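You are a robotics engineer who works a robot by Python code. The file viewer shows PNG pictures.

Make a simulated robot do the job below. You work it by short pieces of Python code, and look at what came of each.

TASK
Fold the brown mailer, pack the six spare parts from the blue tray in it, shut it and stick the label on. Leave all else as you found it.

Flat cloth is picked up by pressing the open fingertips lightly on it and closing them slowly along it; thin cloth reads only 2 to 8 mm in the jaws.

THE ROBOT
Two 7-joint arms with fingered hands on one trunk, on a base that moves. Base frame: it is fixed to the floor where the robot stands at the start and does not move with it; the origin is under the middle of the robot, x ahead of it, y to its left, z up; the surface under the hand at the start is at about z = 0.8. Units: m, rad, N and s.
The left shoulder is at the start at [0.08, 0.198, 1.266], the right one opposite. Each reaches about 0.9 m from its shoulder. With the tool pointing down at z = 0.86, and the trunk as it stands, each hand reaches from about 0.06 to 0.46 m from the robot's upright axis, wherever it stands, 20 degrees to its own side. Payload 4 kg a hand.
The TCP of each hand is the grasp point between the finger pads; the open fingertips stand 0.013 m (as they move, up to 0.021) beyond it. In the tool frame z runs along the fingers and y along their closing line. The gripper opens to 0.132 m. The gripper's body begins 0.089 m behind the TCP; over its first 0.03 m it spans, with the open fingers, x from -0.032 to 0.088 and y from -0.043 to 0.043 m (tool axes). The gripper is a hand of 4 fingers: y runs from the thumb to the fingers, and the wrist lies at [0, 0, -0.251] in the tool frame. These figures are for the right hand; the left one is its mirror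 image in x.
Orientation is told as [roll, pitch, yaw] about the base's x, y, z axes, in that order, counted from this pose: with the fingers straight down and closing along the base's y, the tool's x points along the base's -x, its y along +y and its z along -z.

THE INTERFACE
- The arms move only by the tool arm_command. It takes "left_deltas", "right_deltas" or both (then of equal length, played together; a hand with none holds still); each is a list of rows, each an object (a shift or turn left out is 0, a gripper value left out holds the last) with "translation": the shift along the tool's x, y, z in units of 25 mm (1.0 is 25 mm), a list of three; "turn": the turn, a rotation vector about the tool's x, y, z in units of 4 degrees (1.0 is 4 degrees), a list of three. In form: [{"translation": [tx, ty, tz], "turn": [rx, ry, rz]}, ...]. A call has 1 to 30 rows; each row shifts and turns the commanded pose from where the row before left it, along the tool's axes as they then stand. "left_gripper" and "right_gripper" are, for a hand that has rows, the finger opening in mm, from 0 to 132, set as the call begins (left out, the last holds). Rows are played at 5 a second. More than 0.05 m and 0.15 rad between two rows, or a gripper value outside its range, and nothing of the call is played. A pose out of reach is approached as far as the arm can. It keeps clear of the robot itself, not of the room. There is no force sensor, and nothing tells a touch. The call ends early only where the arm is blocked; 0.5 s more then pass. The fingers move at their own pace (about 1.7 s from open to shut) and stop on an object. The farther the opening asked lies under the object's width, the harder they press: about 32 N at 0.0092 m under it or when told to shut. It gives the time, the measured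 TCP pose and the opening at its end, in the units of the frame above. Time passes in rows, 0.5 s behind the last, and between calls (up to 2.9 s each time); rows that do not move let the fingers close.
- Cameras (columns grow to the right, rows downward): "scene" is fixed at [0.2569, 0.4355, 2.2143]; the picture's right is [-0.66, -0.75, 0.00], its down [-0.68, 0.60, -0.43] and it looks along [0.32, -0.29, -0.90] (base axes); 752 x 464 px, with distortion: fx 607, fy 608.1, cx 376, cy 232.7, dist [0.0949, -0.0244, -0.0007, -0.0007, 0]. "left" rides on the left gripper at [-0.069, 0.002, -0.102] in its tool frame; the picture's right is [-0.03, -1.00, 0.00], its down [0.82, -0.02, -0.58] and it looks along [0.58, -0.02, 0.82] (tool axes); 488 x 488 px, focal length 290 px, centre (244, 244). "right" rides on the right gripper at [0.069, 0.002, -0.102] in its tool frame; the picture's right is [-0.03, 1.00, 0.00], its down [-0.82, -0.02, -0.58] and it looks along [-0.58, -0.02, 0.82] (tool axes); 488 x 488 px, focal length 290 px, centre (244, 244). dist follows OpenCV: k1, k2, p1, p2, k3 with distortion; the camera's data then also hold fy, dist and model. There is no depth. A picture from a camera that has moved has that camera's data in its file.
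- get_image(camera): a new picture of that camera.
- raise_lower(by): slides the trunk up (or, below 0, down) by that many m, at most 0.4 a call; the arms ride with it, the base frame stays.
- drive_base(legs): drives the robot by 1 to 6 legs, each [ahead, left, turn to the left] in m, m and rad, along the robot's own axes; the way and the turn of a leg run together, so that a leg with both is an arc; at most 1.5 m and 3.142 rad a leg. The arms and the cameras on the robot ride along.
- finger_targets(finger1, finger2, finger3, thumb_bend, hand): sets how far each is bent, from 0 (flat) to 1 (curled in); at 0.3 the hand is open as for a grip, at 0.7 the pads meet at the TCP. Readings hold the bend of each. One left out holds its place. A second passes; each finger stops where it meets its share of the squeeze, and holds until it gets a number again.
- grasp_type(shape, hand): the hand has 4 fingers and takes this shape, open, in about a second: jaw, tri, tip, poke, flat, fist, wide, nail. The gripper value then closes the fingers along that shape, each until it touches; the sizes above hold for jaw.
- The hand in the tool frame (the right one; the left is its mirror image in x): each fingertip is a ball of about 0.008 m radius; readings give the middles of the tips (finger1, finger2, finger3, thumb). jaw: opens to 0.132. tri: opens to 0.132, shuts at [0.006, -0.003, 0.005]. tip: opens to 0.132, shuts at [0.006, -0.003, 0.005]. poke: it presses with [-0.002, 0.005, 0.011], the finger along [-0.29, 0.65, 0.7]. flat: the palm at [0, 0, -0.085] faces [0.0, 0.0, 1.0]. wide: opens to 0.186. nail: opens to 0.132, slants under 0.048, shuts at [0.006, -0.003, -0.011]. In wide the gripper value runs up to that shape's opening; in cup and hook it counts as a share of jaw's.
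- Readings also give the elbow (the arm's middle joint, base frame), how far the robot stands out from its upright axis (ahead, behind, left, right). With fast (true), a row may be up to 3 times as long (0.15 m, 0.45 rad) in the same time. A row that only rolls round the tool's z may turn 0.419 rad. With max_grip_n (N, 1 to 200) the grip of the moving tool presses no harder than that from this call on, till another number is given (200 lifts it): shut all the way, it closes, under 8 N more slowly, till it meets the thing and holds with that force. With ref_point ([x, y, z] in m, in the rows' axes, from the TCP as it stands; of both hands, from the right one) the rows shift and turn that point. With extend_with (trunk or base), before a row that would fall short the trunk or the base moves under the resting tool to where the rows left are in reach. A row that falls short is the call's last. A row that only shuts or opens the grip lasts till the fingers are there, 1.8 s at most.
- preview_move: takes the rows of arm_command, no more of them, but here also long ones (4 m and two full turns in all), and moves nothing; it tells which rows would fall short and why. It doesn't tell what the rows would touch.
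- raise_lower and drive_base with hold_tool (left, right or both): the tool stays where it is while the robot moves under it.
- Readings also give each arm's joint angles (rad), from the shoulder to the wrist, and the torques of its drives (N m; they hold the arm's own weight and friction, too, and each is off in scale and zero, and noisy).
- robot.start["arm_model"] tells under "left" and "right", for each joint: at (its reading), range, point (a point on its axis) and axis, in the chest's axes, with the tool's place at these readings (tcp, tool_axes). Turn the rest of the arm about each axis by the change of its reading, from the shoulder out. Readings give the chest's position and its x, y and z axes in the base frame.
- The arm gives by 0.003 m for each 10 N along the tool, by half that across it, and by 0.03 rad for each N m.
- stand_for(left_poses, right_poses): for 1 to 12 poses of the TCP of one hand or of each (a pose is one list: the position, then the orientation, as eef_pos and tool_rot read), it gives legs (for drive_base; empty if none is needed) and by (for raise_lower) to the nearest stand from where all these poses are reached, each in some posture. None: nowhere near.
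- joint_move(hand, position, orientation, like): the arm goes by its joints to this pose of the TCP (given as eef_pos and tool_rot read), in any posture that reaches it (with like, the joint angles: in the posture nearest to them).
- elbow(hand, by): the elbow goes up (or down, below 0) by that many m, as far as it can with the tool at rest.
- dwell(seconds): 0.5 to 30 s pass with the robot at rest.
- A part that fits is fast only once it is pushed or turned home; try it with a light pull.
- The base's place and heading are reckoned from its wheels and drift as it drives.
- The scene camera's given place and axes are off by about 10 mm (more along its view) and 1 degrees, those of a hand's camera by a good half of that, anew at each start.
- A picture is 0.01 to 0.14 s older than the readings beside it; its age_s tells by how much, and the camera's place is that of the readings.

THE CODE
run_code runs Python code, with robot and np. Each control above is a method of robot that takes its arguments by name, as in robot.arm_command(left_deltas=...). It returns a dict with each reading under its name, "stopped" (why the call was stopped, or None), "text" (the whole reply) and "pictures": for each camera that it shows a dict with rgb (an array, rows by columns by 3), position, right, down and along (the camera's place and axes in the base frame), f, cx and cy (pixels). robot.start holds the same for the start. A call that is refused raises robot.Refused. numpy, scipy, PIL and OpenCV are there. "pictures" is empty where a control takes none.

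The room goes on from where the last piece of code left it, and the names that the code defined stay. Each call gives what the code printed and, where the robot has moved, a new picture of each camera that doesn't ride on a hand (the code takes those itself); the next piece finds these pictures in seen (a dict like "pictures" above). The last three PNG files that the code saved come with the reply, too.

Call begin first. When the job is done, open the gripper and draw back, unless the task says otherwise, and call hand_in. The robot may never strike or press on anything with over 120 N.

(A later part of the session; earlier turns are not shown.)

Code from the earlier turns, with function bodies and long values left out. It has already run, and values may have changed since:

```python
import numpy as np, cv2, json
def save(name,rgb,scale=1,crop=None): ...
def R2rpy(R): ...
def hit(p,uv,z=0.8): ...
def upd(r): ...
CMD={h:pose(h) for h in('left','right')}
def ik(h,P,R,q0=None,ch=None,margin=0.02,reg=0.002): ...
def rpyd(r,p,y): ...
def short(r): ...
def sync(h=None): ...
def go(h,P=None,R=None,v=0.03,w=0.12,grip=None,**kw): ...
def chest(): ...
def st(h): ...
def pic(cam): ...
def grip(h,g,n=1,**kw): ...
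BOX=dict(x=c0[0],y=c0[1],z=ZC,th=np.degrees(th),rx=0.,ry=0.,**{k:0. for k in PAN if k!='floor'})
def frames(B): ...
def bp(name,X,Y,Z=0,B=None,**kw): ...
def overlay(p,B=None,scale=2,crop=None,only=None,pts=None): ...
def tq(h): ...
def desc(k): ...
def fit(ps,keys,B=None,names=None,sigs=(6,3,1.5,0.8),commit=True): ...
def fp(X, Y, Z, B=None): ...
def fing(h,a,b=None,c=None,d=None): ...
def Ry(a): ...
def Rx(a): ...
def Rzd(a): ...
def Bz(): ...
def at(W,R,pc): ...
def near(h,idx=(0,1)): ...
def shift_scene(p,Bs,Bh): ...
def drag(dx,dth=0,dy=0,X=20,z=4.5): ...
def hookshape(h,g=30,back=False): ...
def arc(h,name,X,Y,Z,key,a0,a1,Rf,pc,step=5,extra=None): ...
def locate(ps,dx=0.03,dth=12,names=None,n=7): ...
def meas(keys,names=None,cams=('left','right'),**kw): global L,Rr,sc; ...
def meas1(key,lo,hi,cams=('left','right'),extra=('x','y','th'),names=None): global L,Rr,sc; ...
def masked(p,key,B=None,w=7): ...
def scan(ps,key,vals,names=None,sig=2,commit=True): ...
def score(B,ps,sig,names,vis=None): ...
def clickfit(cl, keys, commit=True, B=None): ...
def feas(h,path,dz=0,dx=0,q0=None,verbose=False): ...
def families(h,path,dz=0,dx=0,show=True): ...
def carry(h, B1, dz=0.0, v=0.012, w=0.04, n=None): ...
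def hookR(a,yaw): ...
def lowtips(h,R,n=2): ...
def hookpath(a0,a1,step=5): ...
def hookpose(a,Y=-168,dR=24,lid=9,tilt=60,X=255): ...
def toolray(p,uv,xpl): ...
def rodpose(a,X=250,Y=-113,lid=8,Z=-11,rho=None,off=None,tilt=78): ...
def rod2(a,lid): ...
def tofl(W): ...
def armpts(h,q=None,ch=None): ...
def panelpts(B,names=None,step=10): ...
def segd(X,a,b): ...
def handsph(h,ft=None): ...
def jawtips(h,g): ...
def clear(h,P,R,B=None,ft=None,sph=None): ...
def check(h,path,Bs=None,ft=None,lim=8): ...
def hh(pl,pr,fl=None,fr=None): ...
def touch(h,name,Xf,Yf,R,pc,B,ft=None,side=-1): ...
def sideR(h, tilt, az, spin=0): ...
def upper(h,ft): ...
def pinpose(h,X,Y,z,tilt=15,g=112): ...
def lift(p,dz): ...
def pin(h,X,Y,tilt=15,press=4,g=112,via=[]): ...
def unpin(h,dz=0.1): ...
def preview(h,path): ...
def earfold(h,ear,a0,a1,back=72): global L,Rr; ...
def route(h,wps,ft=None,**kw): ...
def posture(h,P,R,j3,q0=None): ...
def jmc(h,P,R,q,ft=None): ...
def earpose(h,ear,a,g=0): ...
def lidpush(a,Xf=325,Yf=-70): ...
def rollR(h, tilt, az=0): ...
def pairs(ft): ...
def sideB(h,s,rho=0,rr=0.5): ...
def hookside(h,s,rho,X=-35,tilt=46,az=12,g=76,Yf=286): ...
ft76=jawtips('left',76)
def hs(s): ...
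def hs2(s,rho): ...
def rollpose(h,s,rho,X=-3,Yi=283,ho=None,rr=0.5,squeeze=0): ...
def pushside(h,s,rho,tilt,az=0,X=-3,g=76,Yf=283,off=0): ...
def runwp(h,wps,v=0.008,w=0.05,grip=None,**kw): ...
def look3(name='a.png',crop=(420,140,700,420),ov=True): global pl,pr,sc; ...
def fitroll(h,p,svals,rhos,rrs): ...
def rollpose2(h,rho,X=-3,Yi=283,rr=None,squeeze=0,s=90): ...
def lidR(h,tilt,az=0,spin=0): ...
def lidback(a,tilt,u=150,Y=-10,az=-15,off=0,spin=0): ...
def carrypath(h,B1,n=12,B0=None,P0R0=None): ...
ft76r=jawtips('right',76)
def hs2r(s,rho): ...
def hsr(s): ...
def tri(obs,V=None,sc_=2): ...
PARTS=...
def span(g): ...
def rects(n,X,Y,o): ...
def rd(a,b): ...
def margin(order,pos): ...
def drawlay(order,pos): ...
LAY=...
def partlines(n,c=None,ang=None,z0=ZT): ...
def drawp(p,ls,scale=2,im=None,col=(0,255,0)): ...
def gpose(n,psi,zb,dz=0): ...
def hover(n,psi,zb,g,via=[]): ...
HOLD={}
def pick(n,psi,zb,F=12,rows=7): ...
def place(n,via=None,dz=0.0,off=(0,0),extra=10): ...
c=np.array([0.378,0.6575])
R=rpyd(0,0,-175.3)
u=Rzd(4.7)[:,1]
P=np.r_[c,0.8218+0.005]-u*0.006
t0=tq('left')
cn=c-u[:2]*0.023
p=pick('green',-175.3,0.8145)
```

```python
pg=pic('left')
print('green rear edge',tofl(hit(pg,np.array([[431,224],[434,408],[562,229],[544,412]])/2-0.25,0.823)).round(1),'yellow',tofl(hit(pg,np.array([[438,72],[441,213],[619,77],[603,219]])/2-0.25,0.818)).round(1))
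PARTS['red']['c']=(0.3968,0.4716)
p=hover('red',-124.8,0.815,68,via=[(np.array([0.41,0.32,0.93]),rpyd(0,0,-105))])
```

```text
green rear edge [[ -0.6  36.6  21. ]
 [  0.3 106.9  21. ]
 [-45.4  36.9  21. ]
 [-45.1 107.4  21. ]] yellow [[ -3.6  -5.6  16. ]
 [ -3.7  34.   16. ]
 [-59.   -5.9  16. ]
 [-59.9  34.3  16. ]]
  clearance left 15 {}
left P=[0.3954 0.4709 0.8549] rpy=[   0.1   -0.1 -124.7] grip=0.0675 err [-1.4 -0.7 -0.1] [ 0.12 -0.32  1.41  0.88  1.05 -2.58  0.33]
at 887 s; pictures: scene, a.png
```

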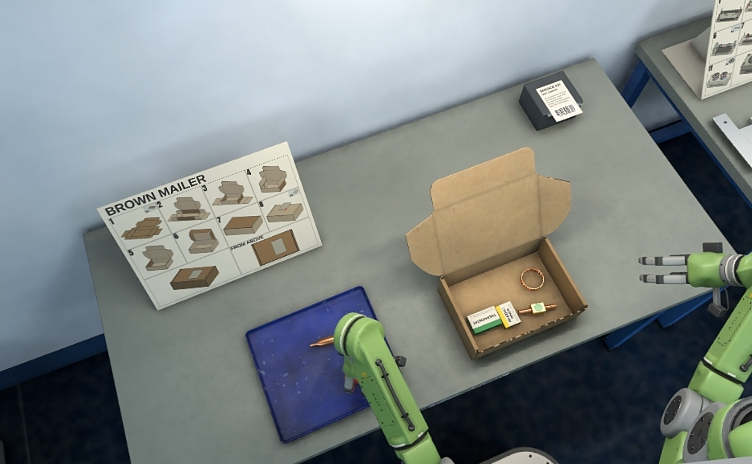

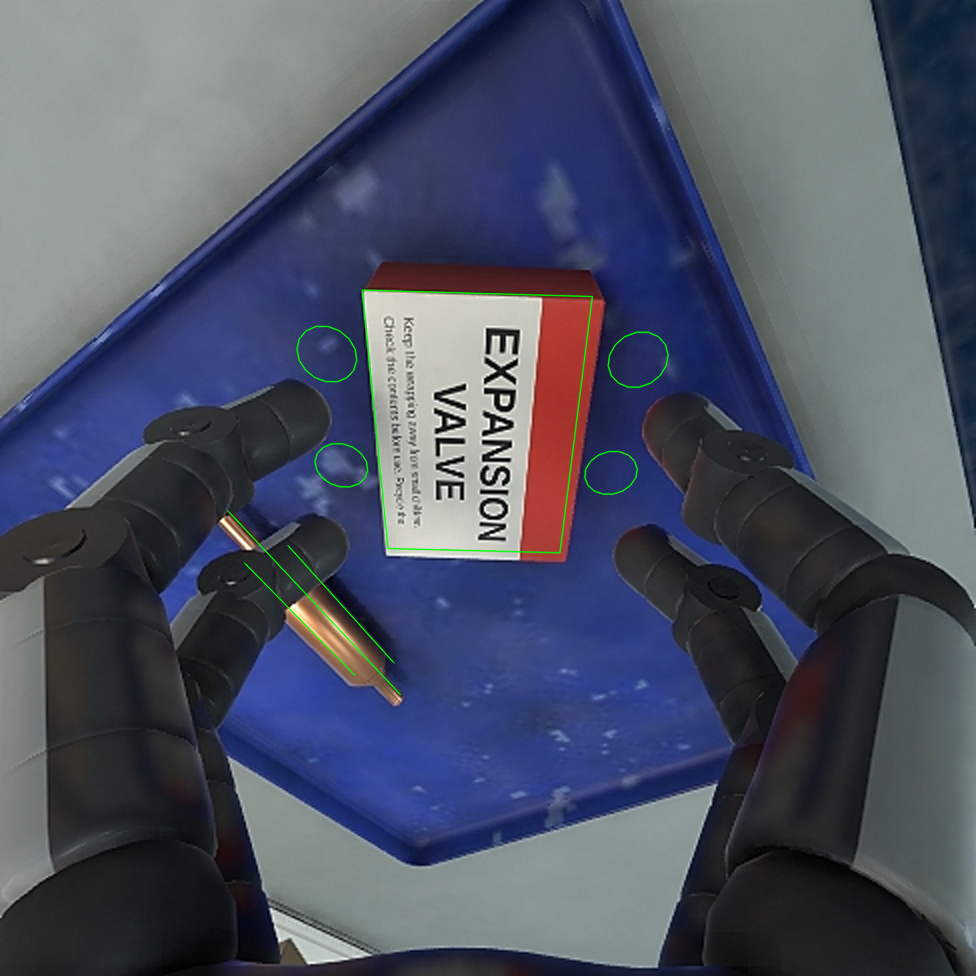

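```python
PARTS['red'].update(c=(0.3968,0.4733),W=56,L=82)
p=pick('red',-124.8,0.8155)
```

```text
left P=[0.3956 0.4753 0.8268] rpy=[   0.1   -0.1 -124.7] grip=0.0675 err [-1.2  2.  -1.7]
left P=[0.397  0.4739 0.8187] rpy=[   0.2   -0.2 -124.6] grip=0.0675 err [ 0.2  0.6 -1.8]
dtq [-0.61 -0.21  0.4  -0.01  0.01 -0.03  0.  ]
grip 0.0499 [[-0.0186, 0.0326, 0.0055], [0.0186, 0.0331, 0.0054], [0.0177, -0.0321, 0.0052], [-0.0188, -0.0323, 0.0052]]
left P=[0.3979 0.474  0.8406] rpy=[   0.2   -0.1 -124.7] grip=0.0499 err [1.1 0.7 0.1]
left P=[0.3978 0.4747 0.9376] rpy=[   0.2   -0.1 -124.7] grip=0.0499 err [ 1.   1.4 -2.4]
at 894 s; pictures: scene, a.png
```

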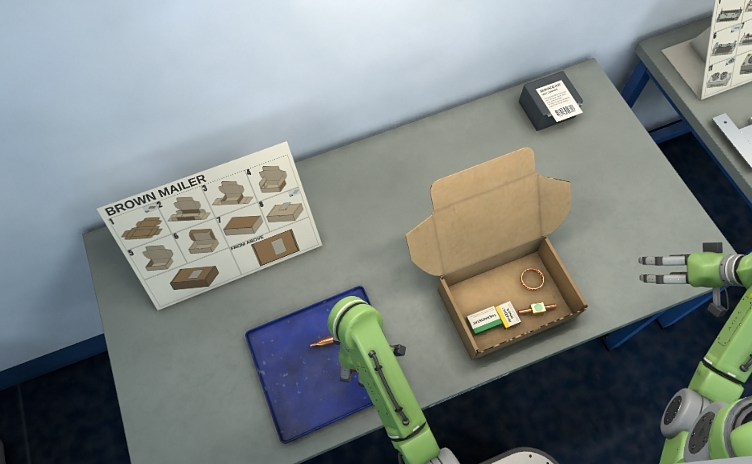

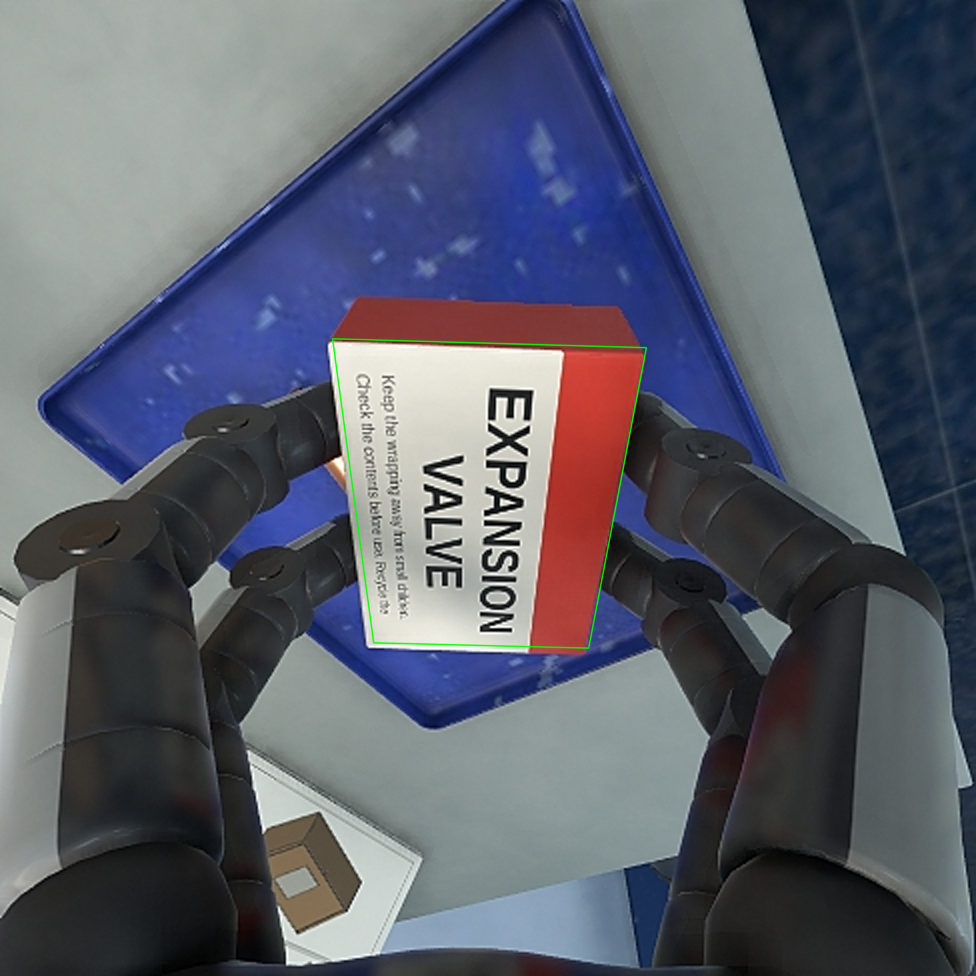

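```python
LAY['red']=(44.5,57,-180)
place('red',via=[(np.array([0.43,0.33,0.935]),rpyd(0,0,-160)),(np.array([0.44,0.22,0.935]),rpyd(0,0,-180))],extra=7)
```

```text
clearance left 19 {}
left P=[0.4646 0.1492 0.8541] rpy=[ -0.1  -0.5 179.2] grip=0.0499 err [ 0.4 -1.2  0.3] [-0.52  0.44  0.84  0.5   0.8  -2.24 -0.26]
left P=[0.4637 0.1508 0.8274] rpy=[  0.   -0.1 179.1] grip=0.0499 err [-0.6  0.4  0.6]
left P=[0.4633 0.1519 0.8195] rpy=[  0.   -0.1 179.1] grip=0.0499 err [-0.9  1.5  0.7]
dtq [-0.28 -1.77  0.16  0.31  0.08 -0.09  0.07]
left P=[0.4625 0.1508 0.8496] rpy=[  0.    0.1 179.1] grip=0.0627 err [-1.7  0.4  0.8]
left P=[0.4628 0.1516 0.9318] rpy=[  0.1   0.1 179.1] grip=0.0627 err [-1.4  1.2  1.8]
at 905 s; pictures: scene, b.png, a.png
```

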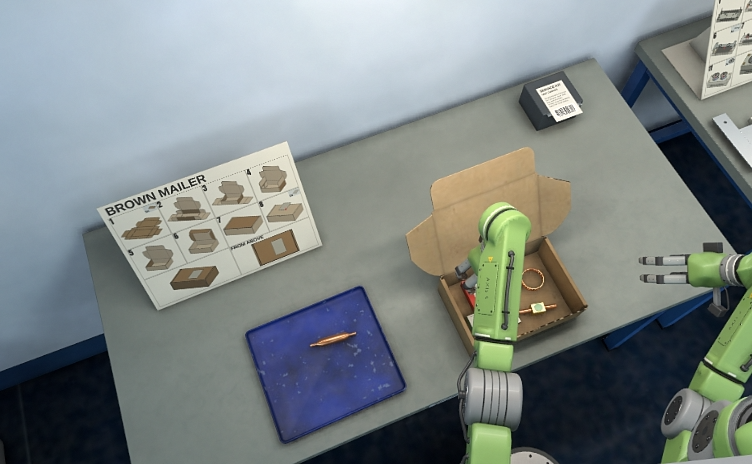

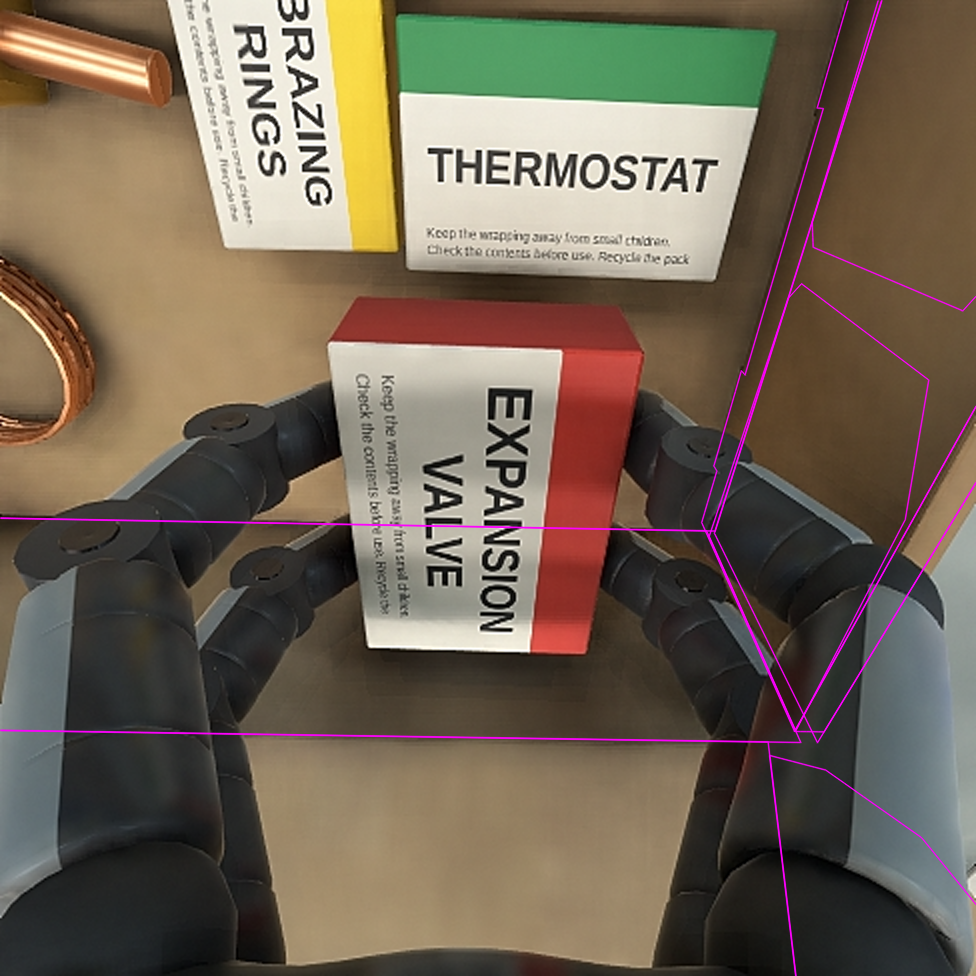

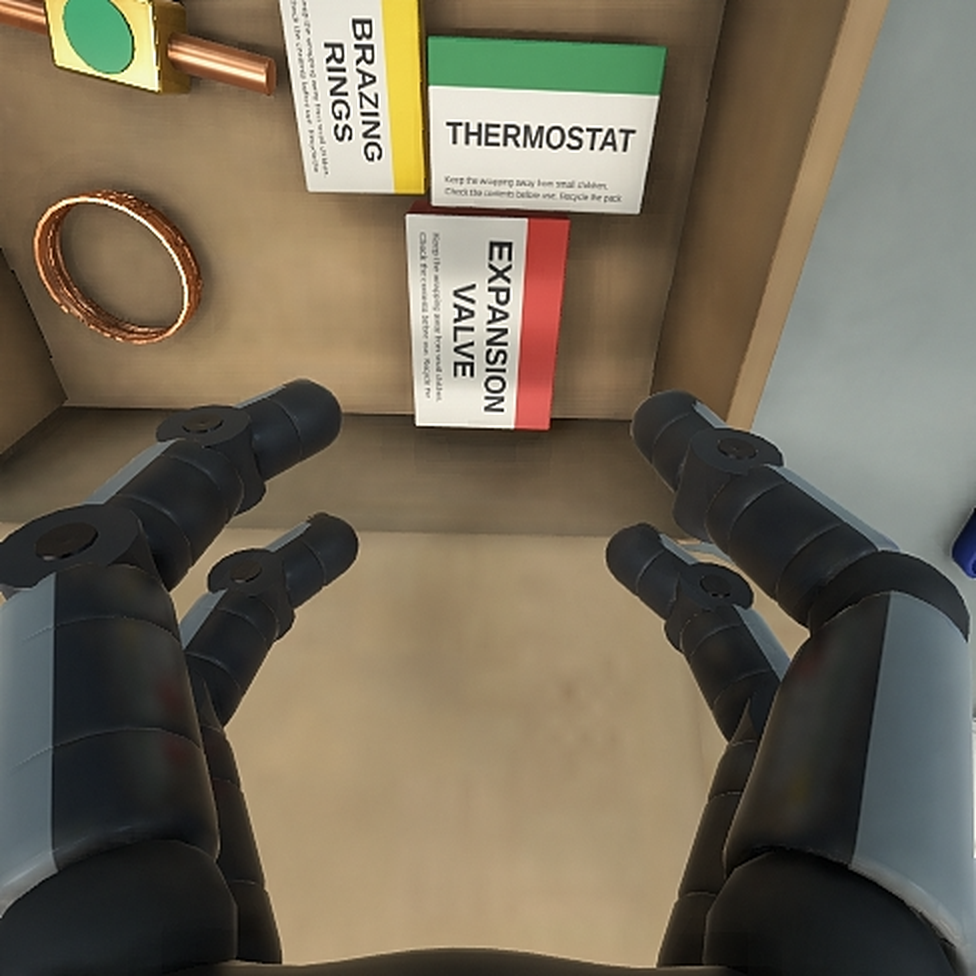

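```python
pg=pic('left')
f=lambda uv,z:tofl(hit(pg,np.array(uv,float)/2-0.25,z)).round(1)
print('red',f([[406,214],[416,427],[570,219],[549,430]],0.826),'coil',f([[203,280],[120,190],[35,250],[130,343]],0.809),'stub',f([[272,75],[170,50]],0.815),'yellow',f([[307,191]],0.818))
p=hover('drier',-97.3,0.8115,34,via=[(np.array([0.44,0.25,0.935]),rpyd(0,0,-170)),(np.array([0.46,0.42,0.93]),rpyd(0,0,-120))])
```

```text
red [[ 3.1 30.4 24. ]
 [84.8 29.3 24. ]
 [ 3.5 85.4 24. ]
 [84.9 84.8 24. ]] coil [[  31.3  -51.9    7. ]
 [   0.4  -73.     7. ]
 [  21.5 -112.2    7. ]
 [  57.4  -88.9    7. ]] stub [[-34.  -10.4  13. ]
 [-39.7 -40.5  13. ]] yellow [[-2. -4. 16.]]
  clearance left 19 {}
left P=[0.4919 0.5129 0.8509] rpy=[ -0.2   0.1 -97.2] grip=0.0347 err [-2.   1.6 -0.6] [ 0.17  0.19  1.23  0.35  0.78 -2.21  0.49]
at 909 s; pictures: scene, a.png
```

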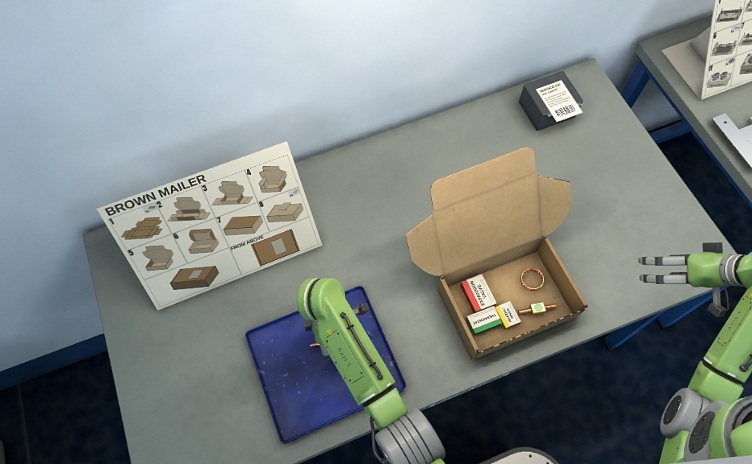

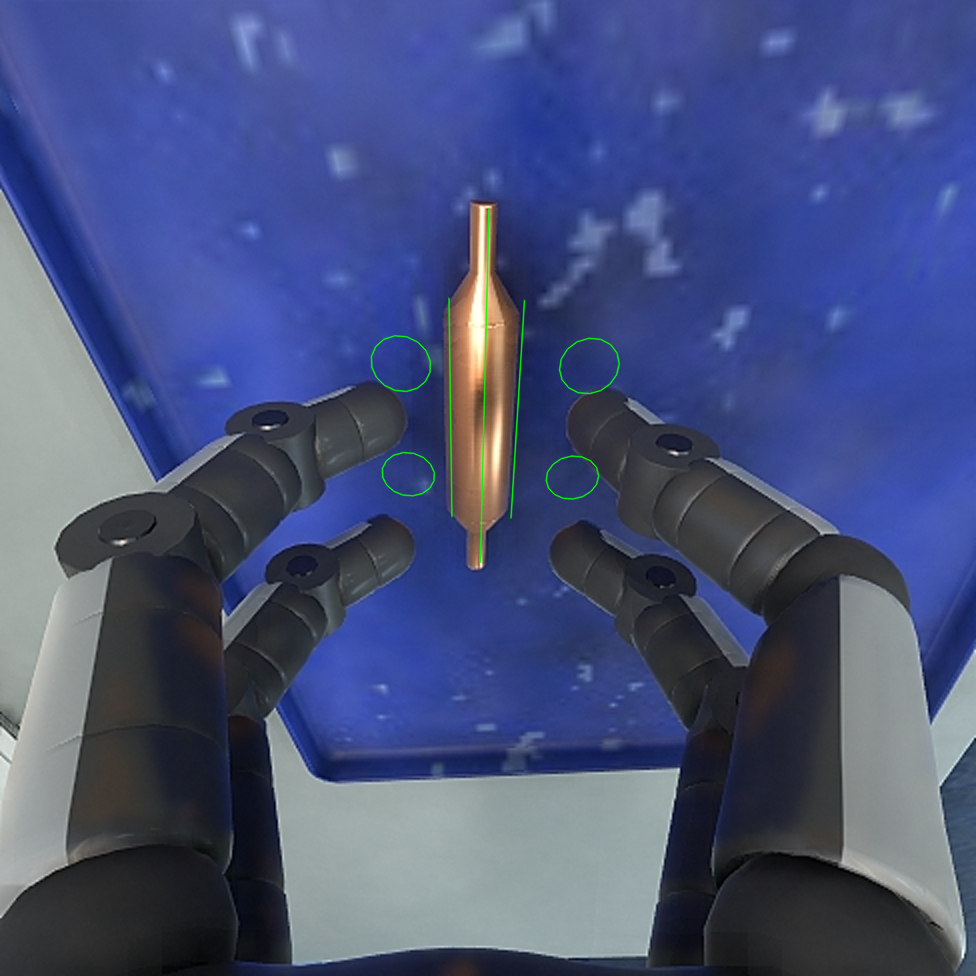

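```python
PARTS['drier']['c']=(0.4953,0.5112)
p=pick('drier',-97.3,0.8103,F=12)
```

```text
left P=[0.4952 0.5101 0.8234] rpy=[ -0.2   0.1 -97.1] grip=0.0347 err [-0.1 -1.1  0.1]
left P=[0.4957 0.5102 0.8185] rpy=[  0.2   0.1 -97.2] grip=0.0351 err [ 0.4 -1.   3.2]
dtq [ 0.17 -2.59 -2.46 -1.6   0.04 -0.07  0.01]
grip 0.0175 [[-0.0184, 0.0145, 0.0042], [0.018, 0.0143, 0.0039], [0.0181, -0.0164, 0.0041], [-0.0176, -0.0147, 0.0041]]
left P=[0.4952 0.51   0.8356] rpy=[  0.1   0.2 -97.2] grip=0.0175 err [-0.1 -1.2  0.3]
left P=[0.4945 0.511  0.9393] rpy=[  0.1   0.2 -97.2] grip=0.0179 err [-0.8 -0.2 -0.7]
at 915 s; pictures: scene, a.png
```

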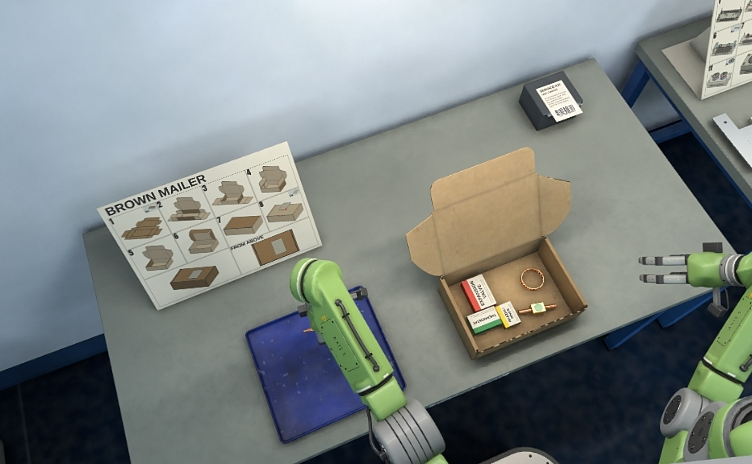

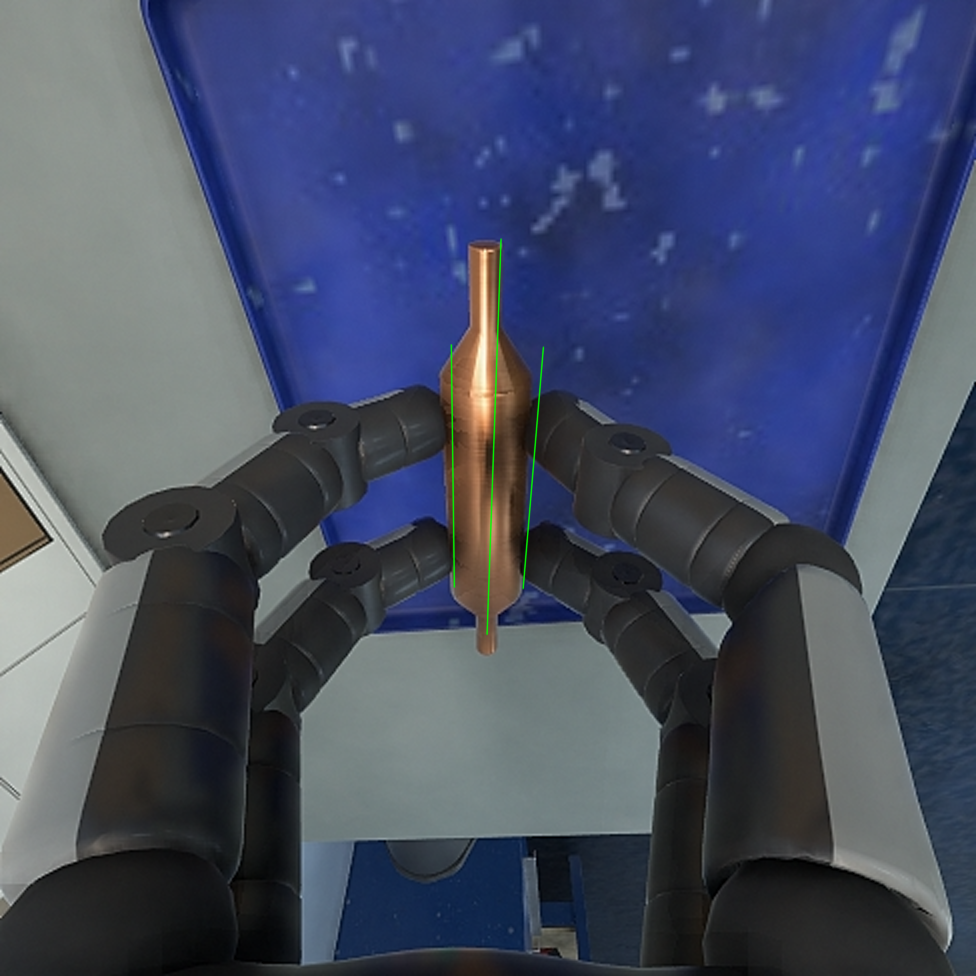

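```python
LAY['drier']=(29,-19,-180); print(HOLD); HOLD['z']=0.0148
place('drier',via=[(np.array([0.43,0.36,0.935]),rpyd(0,0,-140)),(np.array([0.43,0.2,0.935]),rpyd(0,0,-180))],extra=9)
```

```text
{'n': 'drier', 'z': np.float64(0.016199999999999992)}
  clearance left 25 {}
left P=[0.4491 0.0741 0.8518] rpy=[  0.1   0.3 179.4] grip=0.0177 err [ 1.3 -0.5 -0. ] [-0.65  0.62  0.72  0.4   0.75 -2.16 -0.18]
left P=[0.4478 0.0731 0.8258] rpy=[  0.1   0.3 179.3] grip=0.0177 err [-0.  -1.5  1. ]
left P=[0.4476 0.0733 0.8179] rpy=[ -0.1   0.  179.4] grip=0.0177 err [-0.2 -1.3  1.1]
dtq [-0.67 -0.21 -0.47 -0.42  0.11 -0.16  0.04]
left P=[0.4467 0.0735 0.8469] rpy=[ -0.1   0.1 179.4] grip=0.0290 err [-1.2 -1.1  0.1]
left P=[0.4465 0.0738 0.9293] rpy=[ -0.1   0.1 179.4] grip=0.0289 err [-1.4 -0.8 -0.7]
at 926 s; pictures: scene, b.png, a.png
```

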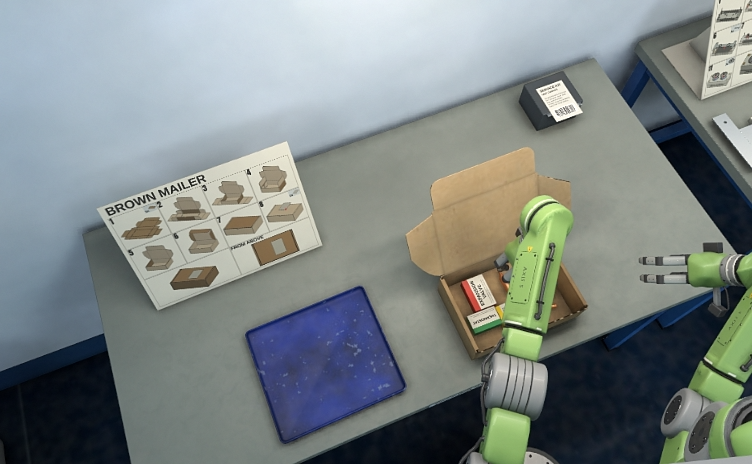

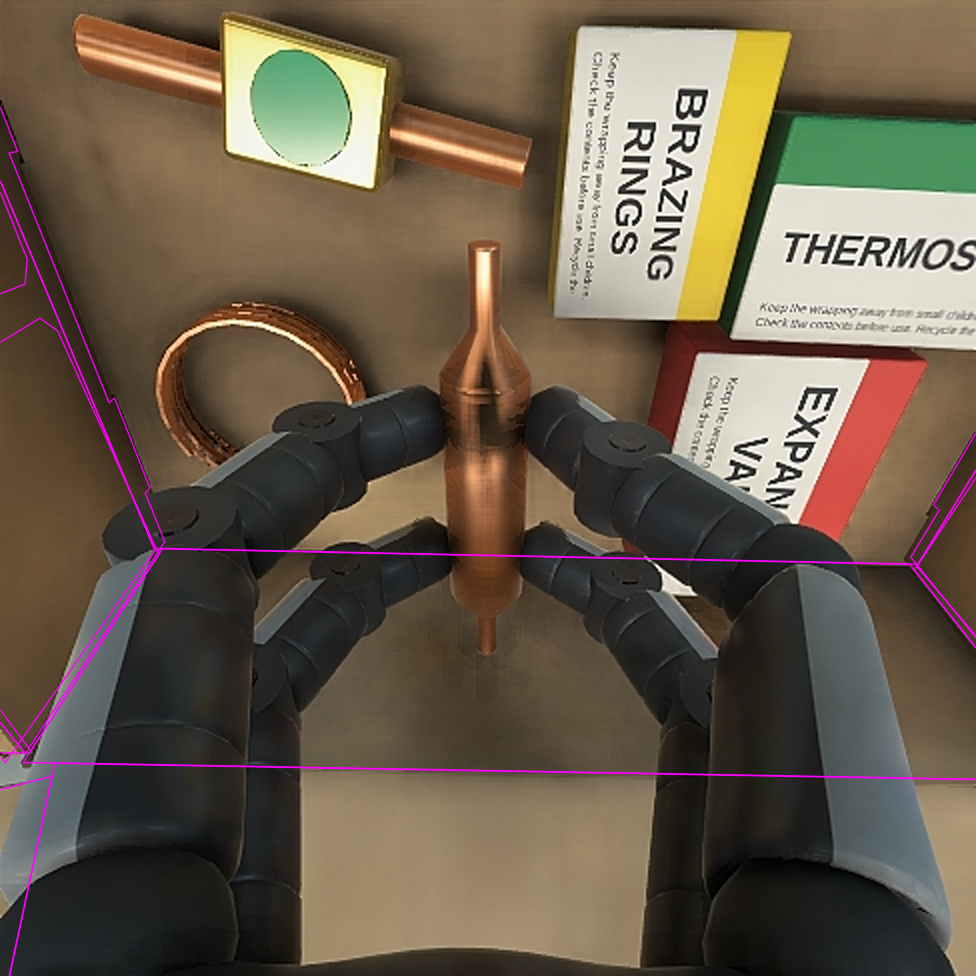

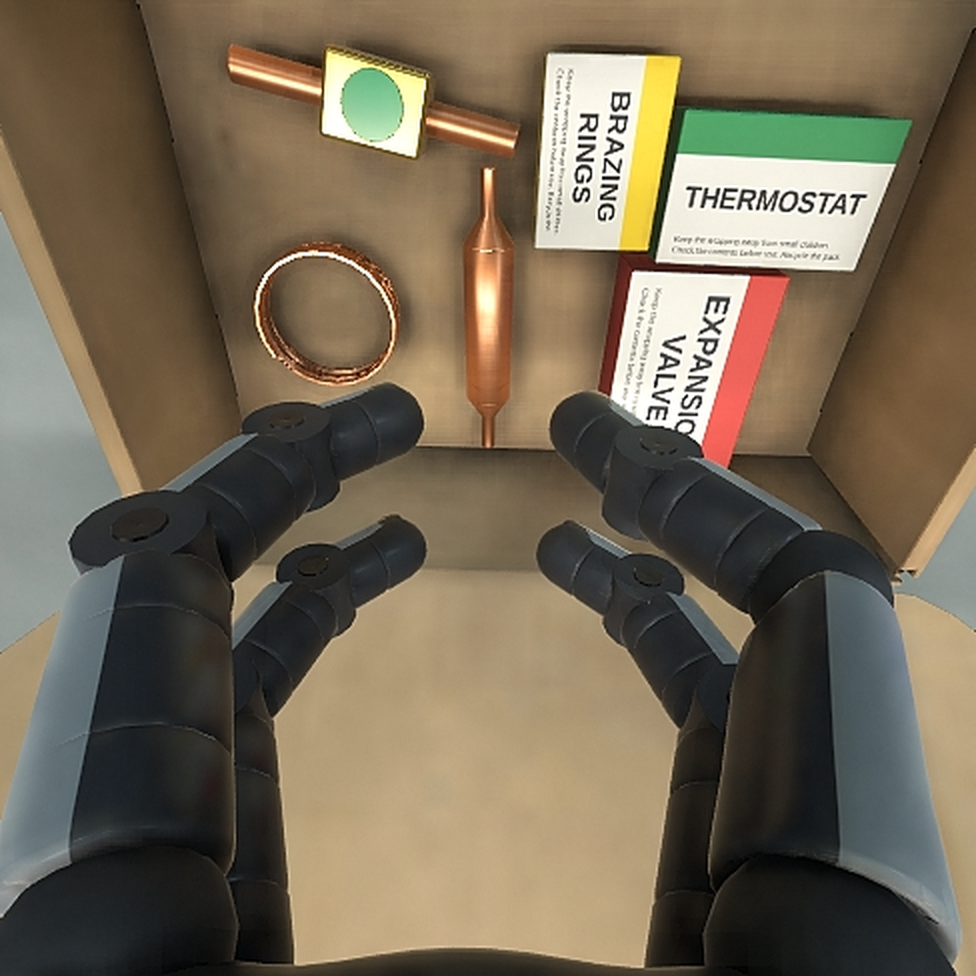

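```python
ok=route('left',[(np.array([0.41,0.2,0.95]),Ry(-10)@rpyd(0,0,-180)),(np.array([0.38,0.40,0.97]),Rzd(0)@Rx(-20)@Ry(-20)@rpyd(0,0,-180))],ft76,grip=60)
sc=pic('scene'); Bs=fit([sc],['x','y','th','lid','dL','dR','tuck'],sigs=(2,1.2,0.8),commit=False)
BOX.update(lid=Bs['lid'],dL=Bs['dL'],dR=Bs['dR'])
def mkR(z,x):
    z=np.array(z,float); z/=np.linalg.norm(z); x=np.array(x,float); x=x-z*(x@z); x/=np.linalg.norm(x); return np.c_[x,np.cross(z,x),z]
def tuckpose(t,lam,lead,Y=0,d=57,xs=1):
    B={**BOX,'lid':lam,'tuck':t}; W=bp('tuck',348+d,Y,-1.5,B=B)
    Rk=frames({**B,'tuck':t+lead})['tuck'][0]; R=mkR(-Rk[:,0],xs*Rk[:,1]); return W-R@[0,0,0.004],R
def flappose(h,phi,lead,u=112,w=56,lam=None,xs=1,tip=0):
    k='dL' if h=='left' else 'dR'; sg=1 if h=='left' else -1; B={**BOX,k:phi}
    if lam is not None: B['lid']=lam
    W=bp(k,170+u,sg*(127+w),-1.5,B=B); Rk=frames({**B,k:phi+lead})[k][0]
    R=mkR(-sg*Rk[:,1],xs*Rk[:,0]); return W-R@[0,0,0.004],R
def fam(h,path,base):
    c,C=chest(); ch=(np.array(base,float),C); out=[]
    for j5,j6 in((0.7,-2.0),(2.4,2.0),(-0.7,2.0),(-2.4,-2.0),(1.5,-1.5),(0,-1.2)):
        for j7 in(-2.2,0,2.2):
            q,ep,er=ik(h,*path[0],[0,-0.2,0.7,1.1,j5,j6,j7],ch,margin=0.05)
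            if any(np.abs(q[4:]-o[1][0][4:]).max()<0.6 for o in out): continue
            Q=[];w=0
            for P,R in path: q,ep,er=ik(h,P,R,q,ch,margin=0.05); w=max(w,ep+0.2*er); Q.append(q)
            out.append((w,np.array(Q)))
    out.sort(key=lambda o:round(o[0],3)+0.0001*np.abs(o[1][:,4:]).max())
    for w,Q in out[:2]: print('    ',round(w,4),Q[0].round(2),Q[-1].round(2),'j2min',Q[:,1].min().round(2))
    return out
for base in [(-0.09,0.09,1.40),(-0.03,0.09,1.40),(-0.09,0.09,1.33)]:
    print(base)
    for xs in(1,-1):
        print('  tuck',xs); fam('left',[tuckpose(t,-35,l,xs=xs) for t,l in [(0,35),(20,28),(50,15),(80,0),(110,-15),(138,-28)]],base)
        print('  dL',xs); fam('left',[flappose('left',t,l,xs=xs) for t,l in [(0,25),(30,15),(60,5),(90,-10),(130,-30)]],base)
    print('  pin'); fam('right',[pinpose('right',-1,-68,0,15,124)],base)
```

```text
clearance left 12 {}
left P=[0.381  0.3991 0.9709] rpy=[  21.4   18.7 -172.6] grip=0.0601 err [ 1.  -0.9  0.9] [ 0.18 -0.68  1.62  1.33  1.4  -2.5  -0.49]
fit {'x': 0.4199, 'y': 0.0921, 'th': -0.8, 'lid': -31.8, 'dL': 8.4, 'dR': 36.8, 'tuck': 2.6} 96.0
(-0.09, 0.09, 1.4)
  tuck 1
     0.0717 [-0.28  1.29 -0.09  0.51  0.65 -2.07  0.91] [-0.52  0.15 -0.06  1.65 -0.62 -0.81  1.07] j2min 0.15
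     0.0952 [-0.28  1.21 -0.03  0.58  2.47  2.13  2.74] [-0.3   0.31 -0.4   2.    2.81  0.87  2.95] j2min 0.31
  dL 1
     0.2287 [ 0.45  0.93 -0.4   1.21  2.81  2.81 -0.7 ] [-0.4   0.31 -0.4   2.    2.22  1.27  1.75] j2min 0.21
     0.2466 [ 0.36  1.09 -0.4   0.08  2.05 -1.48  2.95] [-0.53  1.26 -0.4   0.08  1.51  1.05  2.95] j2min 1.09
  tuck -1
     0.0745 [-0.28  1.35 -0.14  0.45  2.53  2.01 -0.33] [-0.52  0.15 -0.05  1.65  2.1   0.81  0.65] j2min 0.15
     0.1832 [-0.28  1.52 -0.26  0.27  0.53 -1.83 -2.34] [-0.61  1.1  -0.4   0.08 -1.82 -1.08 -0.4 ] j2min 1.1
  dL -1
     0.0216 [ 0.42  0.92 -0.18  0.41  1.91 -1.84  0.7 ] [-0.4  -0.04  0.3   1.62 -0.23 -1.24  2.46] j2min -0.16
     0.1531 [ 0.36  0.64 -0.37  1.37 -2.45  1.77 -2.95] [ 0.01  0.14 -0.4   1.91 -2.81  0.54 -2.14] j2min 0.14
  pin
     0.0 [-0.2  -0.02  0.83  0.58  0.74 -1.61  0.63] [-0.2  -0.02  0.83  0.58  0.74 -1.61  0.63] j2min -0.02
     0.0001 [-0.2   0.39 -0.19  1.38  2.81  1.85  2.76] [-0.2   0.39 -0.19  1.38  2.81  1.85  2.76] j2min 0.39
(-0.03, 0.09, 1.4)
  tuck 1
     0.0076 [-0.3   1.24 -0.05  0.52  0.74 -2.15  1.03] [-0.61 -0.02 -0.01  1.8  -0.65 -0.9   1.16] j2min -0.02
     0.1029 [-0.3   1.44 -0.2   0.34  2.52  1.96  2.81] [-0.31  0.15 -0.4   2.18  2.81  0.89  2.95] j2min 0.15
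  dL 1
     0.0002 [ 0.46  0.41  0.43  0.42  1.94 -1.94 -2.29] [-0.47 -0.65  1.16  1.19 -0.4  -1.11 -0.52] j2min -0.83
     0.1252 [ 0.46  0.41  0.51  0.29 -2.45  1.92 -0.45] [-0.06 -1.1   1.61  0.83 -2.81  0.27  1.14] j2min -1.1
  tuck -1
     0.014 [-0.3   1.43 -0.18  0.31  0.64 -1.95 -2.22] [-0.61 -0.36  0.66  1.36 -0.76 -0.84 -1.88] j2min -0.37
     0.2249 [-0.31  1.63 -0.4   0.25  2.59  1.82 -0.27] [-0.73  1.03 -0.4   0.08  0.73  1.31  2.12] j2min 1.03
  dL -1
     0.0 [ 0.46  0.41  0.57  0.19  1.93 -1.91  0.75] [-0.47 -0.82  1.52  0.84 -0.51 -0.98  2.71] j2min -1.06
     0.0733 [ 0.46  0.43  0.61  0.09 -2.44  1.89  2.63] [-0.47 -0.82  1.52  0.84 -0.51 -0.98  2.71] j2min -1.06
  pin
     0.0 [-0.23 -0.3   0.97  0.78  0.76 -1.66  0.69] [-0.23 -0.3   0.97  0.78  0.76 -1.66  0.69] j2min -0.3
     0.0 [-0.23 -0.06  0.35  1.31  2.8   1.86  2.78] [-0.23 -0.06  0.35  1.31  2.8   1.86  2.78] j2min -0.06
(-0.09, 0.09, 1.33)
  tuck 1
     0.0895 [-0.28  1.36 -0.05  0.51  2.42  2.23  2.69] [-0.38  0.22 -0.07  2.04  2.54  1.25  2.95] j2min 0.22
     0.21 [-0.28  1.61 -0.25  0.29  0.61 -1.98  0.88] [-0.65  1.22 -0.4   0.08 -1.63 -1.14  2.57] j2min 1.22
  dL 1
     0.0001 [ 0.42  0.63  0.39  0.33  1.94 -1.91 -2.22] [-0.4  -0.47  1.26  1.06 -0.25 -1.21 -0.67] j2min -0.63
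     0.1369 [ 0.42  0.64  0.46  0.19 -2.42  1.89 -0.34] [-0.03 -0.8   1.61  0.68 -2.81  0.4   1.07] j2min -0.81
  tuck -1
     0.0704 [-0.28  1.43 -0.12  0.46  0.7  -2.16 -2.19] [-0.52  0.15  0.01  1.8  -0.41 -1.   -2.23] j2min 0.15
     0.0697 [-0.28  1.42 -0.11  0.47  2.45  2.17 -0.41] [-0.52  0.14  0.03  1.79  2.2   1.    0.39] j2min 0.14
  dL -1
     0.0002 [ 0.42  0.65  0.48  0.13  1.93 -1.88  0.84] [-0.4  -0.59  1.55  0.77 -0.33 -1.09  2.52] j2min -0.79
     0.1055 [ 0.42  0.66  0.5   0.09 -2.41  1.87  2.76] [-0.4  -0.59  1.55  0.77 -0.33 -1.09  2.52] j2min -0.79
  pin
     0.0 [-0.2  -0.14  1.06  0.64  0.83 -1.83  0.77] [-0.2  -0.14  1.06  0.64  0.83 -1.83  0.77] j2min -0.14
     0.0 [-0.2   0.12  0.38  1.26  2.68  2.1   2.67] [-0.2   0.12  0.38  1.26  2.68  2.1   2.67] j2min 0.12
at 929 s; pictures: scene
```

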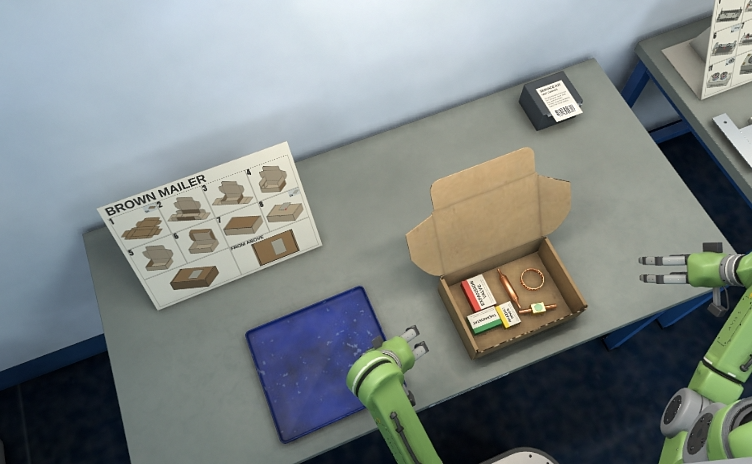

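```python
BOX.update(lid=-33.5,dL=4,dR=33,tuck=1)
def tuckhook(lam,t,lead,g,Y=15,d=57,xs=1,gap=0):
    B={**BOX,'lid':lam,'tuck':t}; _,R=tuckpose(t,lam,lead,Y,d,xs); ft=jawtips('left',g); n=frames(B)['tuck'][0][:,2]
    far=min(pairs(ft),key=lambda q:(R@q)@n)
    P,R=touch('left','tuck',348+d,Y,R,far,B,ft) if False else (at(bp('tuck',348+d,Y,-11-gap,B=B),R,far),R)
    return P,R
TK=[(0,-5,30),(15,-9,26),(35,-14,20),(60,-18,10),(90,-20,-3),(115,-20,-15),(138,-20,-25)]
for base in [(-0.09,0.09,1.40),(-0.06,0.09,1.42),(-0.09,0.09,1.36)]:
    print(base)
    for xs in(1,-1):
        print('  tuck',xs); fam('left',[tuckhook(-33.5,0,55,50,xs=xs,gap=10),tuckhook(-20,0,42,50,xs=xs),tuckhook(-5,0,30,50,xs=xs)]+[tuckpose(t,lam,l,Y=15,xs=xs) for t,lam,l in TK],base)
        print('  dL',xs); fam('left',[flappose('left',t,l,xs=xs,lam=-22) for t,l in [(0,25),(30,15),(60,5),(90,-10),(130,-30)]],base)
for xs in(1,-1):
    P,R=tuckpose(0,-5,30,xs=xs); print(xs,'cam',R@[-0.069,0,0],np.degrees(R2rpy(R)).round(0)); P,R=flappose('left',0,25,xs=xs); print(xs,'cam',R@[-0.069,0,0],np.degrees(R2rpy(R)).round(0))
```

```text
(-0.09, 0.09, 1.4)
  tuck 1
     0.0001 [-0.31  0.73  0.66  0.33  0.4  -1.67  0.81] [-0.55 -0.2   0.39  1.3  -1.57 -0.64  1.92] j2min -0.45
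     0.1318 [-0.31  0.82  0.24  0.79  2.45  1.86  2.84] [-0.3   0.15 -0.4   2.13  2.81  0.6   2.95] j2min 0.15
  dL 1
     0.0 [ 0.44  0.88 -0.06  0.26  1.98 -1.84 -2.67] [-0.44 -0.63  1.28  0.88 -0.76 -0.82 -0.31] j2min -0.94
     0.1045 [ 0.43  0.88 -0.06  0.23 -2.32  1.84 -0.71] [-0.11 -0.82  1.61  0.47 -2.81  0.02  1.26] j2min -0.94
  tuck -1
     0.0001 [-0.31  0.77  0.43  0.62  0.46 -1.8  -2.29] [-0.55 -0.06  0.1   1.49 -1.51 -0.64 -1.3 ] j2min -0.21
     0.0001 [-0.31  0.8   0.31  0.74  2.46  1.84 -0.29] [-0.55 -0.01 -0.01  1.55  1.32  0.64  1.5 ] j2min -0.13
  dL -1
     0.0002 [ 0.44  0.88 -0.05  0.23  1.98 -1.84  0.45] [-0.44 -0.63  1.28  0.88 -0.76 -0.82  2.83] j2min -0.94
     0.0424 [ 0.44  0.89 -0.06  0.23 -2.32  1.84  2.43] [-0.44 -0.7   1.52  0.61 -0.88 -0.76  2.95] j2min -0.9
(-0.06, 0.09, 1.42)
  tuck 1
     0.0002 [-0.32  0.52  0.8   0.44  0.42 -1.72  0.84] [-0.6  -0.25  0.36  1.32 -1.61 -0.71  2.02] j2min -0.52
     0.0818 [-0.41  0.5   0.99  0.08  2.48  1.42 -2.95] [-0.6  -0.36  0.61  1.13  1.09  0.73 -1.41] j2min -0.71
  dL 1
     0.0001 [ 0.46  0.59  0.2   0.33  1.99 -1.89 -2.6 ] [-0.49 -0.64  1.09  1.09 -0.76 -0.87 -0.27] j2min -0.91
     0.1125 [ 0.46  0.6   0.26  0.23 -2.35  1.88 -0.7 ] [-0.1  -1.1   1.61  0.74 -2.81  0.03  1.26] j2min -1.1
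  tuck -1
     0.0002 [-0.32  0.58  0.54  0.73  0.48 -1.85 -2.25] [-0.6  -0.12  0.09  1.5  -1.57 -0.71 -1.18] j2min -0.29
     0.0001 [-0.32  0.63  0.4   0.86  2.43  1.9  -0.31] [-0.6  -0.06 -0.02  1.56  1.22  0.71  1.58] j2min -0.2
  dL -1
     0.0001 [ 0.46  0.61  0.28  0.18  1.98 -1.87  0.47] [-0.49 -0.66  1.12  1.06 -0.77 -0.87  2.88] j2min -1.05
     0.0307 [ 0.46  0.63  0.29  0.12 -2.35  1.86  2.4 ] [-0.49 -0.73  1.29  0.89 -0.85 -0.83  2.95] j2min -1.03
(-0.09, 0.09, 1.36)
  tuck 1
     0.0001 [-0.31  0.75  0.72  0.32  0.45 -1.77  0.84] [-0.55 -0.28  0.53  1.35 -1.4  -0.63  1.71] j2min -0.47
     0.1181 [-0.31  0.85  0.28  0.81  2.39  1.98  2.77] [-0.3   0.16 -0.4   2.2   2.81  0.65  2.95] j2min 0.12
  dL 1
     0.0002 [ 0.44  0.54  0.37  0.39  2.   -1.9  -2.42] [-0.44 -0.59  1.16  1.13 -0.58 -0.95 -0.47] j2min -0.79
     0.1124 [ 0.43  0.55  0.45  0.26 -2.35  1.89 -0.54] [-0.09 -0.9   1.61  0.67 -2.81  0.13  1.2 ] j2min -0.98
  tuck -1
     0.0002 [-0.31  0.79  0.48  0.62  0.52 -1.91 -2.24] [-0.55 -0.11  0.18  1.58 -1.31 -0.64 -1.54] j2min -0.23
     0.0002 [-0.31  0.83  0.35  0.75  2.4   1.96 -0.36] [-0.55 -0.05  0.05  1.66  1.53  0.64  1.26] j2min -0.14
  dL -1
     0.0002 [ 0.44  0.55  0.48  0.19  1.99 -1.88  0.64] [-0.44 -0.7   1.41  0.9  -0.67 -0.88  2.75] j2min -0.98
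     0.0629 [ 0.43  0.58  0.51  0.1  -2.34  1.87  2.54] [-0.44 -0.77  1.6   0.69 -0.76 -0.82  2.83] j2min -0.97
1 cam [-0.0008 -0.069  -0.    ] [ 23.   0. -91.]
1 cam [-0.0401  0.0005 -0.0562] [ 65.  55. 179.]
-1 cam [0.0008 0.069  0.    ] [-23.   0.  89.]
-1 cam [ 0.0401 -0.0005  0.0562] [-65. -54.  -1.]
at 929 s; pictures: none, as the robot has not moved
```

```python
r=upd(robot.raise_lower(by=1.36-chest()[0][2])); short(r); sync()
r=upd(robot.drive_base(legs=[[0.0,-0.14,0.0]])); short(r); sync()
print(chest()[0],st('left'),st('right'))
ok=route('left',[(np.array([0.42,0.25,1.05]),Rzd(-30)@Ry(-35)@rpyd(0,0,-200))],jawtips('left',60))
ok=route('right',[(np.array([0.36,-0.12,1.0]),Rx(25)@Ry(-10)@rpyd(0,0,-50))],ft76r,grip=124,max_grip_n=None) if False else route('right',[(np.array([0.36,-0.12,1.0]),Rx(25)@Ry(-10)@rpyd(0,0,-50))],jawtips('right',124),grip=124)
pl=pic('left'); pr=pic('right'); sc=pic('scene')
fit([pl,pr],['x','y','th'],names=['floor','front','back','rL','rR','sL','sR'],sigs=(3,1.5,0.8))
fit([pl,pr],['lid','dL','dR','tuck'],sigs=(3,1.5,0.8))
save('a.png',np.hstack([overlay(pl),overlay(pr)]))
```

```text
[-0.0911  0.0867  1.3568] left P=[0.3798 0.2562 1.1048] rpy=[  21.2   18.7 -173. ] grip=0.0601 right P=[ 0.3245 -0.3312  1.1032] rpy=[ 25.2 -24.6 -20.2] grip=0.0691
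  clearance left 9 {}
left P=[0.4206 0.2519 1.0493] rpy=[-13.4  32.4 126.3] grip=0.0601 err [ 0.6  1.9 -0.7] [ 0.13 -0.42  1.    1.71  1.14 -2.22 -1.6 ]
  clearance right 8 {}
right P=[ 0.3598 -0.1177  1.0005] rpy=[ 23.3  13.  -50. ] grip=0.1240 err [-0.2  2.3  0.5] [ 0.32 -0.66  1.59  1.04  1.43 -2.44  0.13]
fit {'x': 0.4202, 'y': 0.0882, 'th': -1.3} 84.6
fit {'lid': -33.0, 'dL': -10.5, 'dR': 32.6, 'tuck': 24.5} 115.8
at 938 s; pictures: scene, a.png
```

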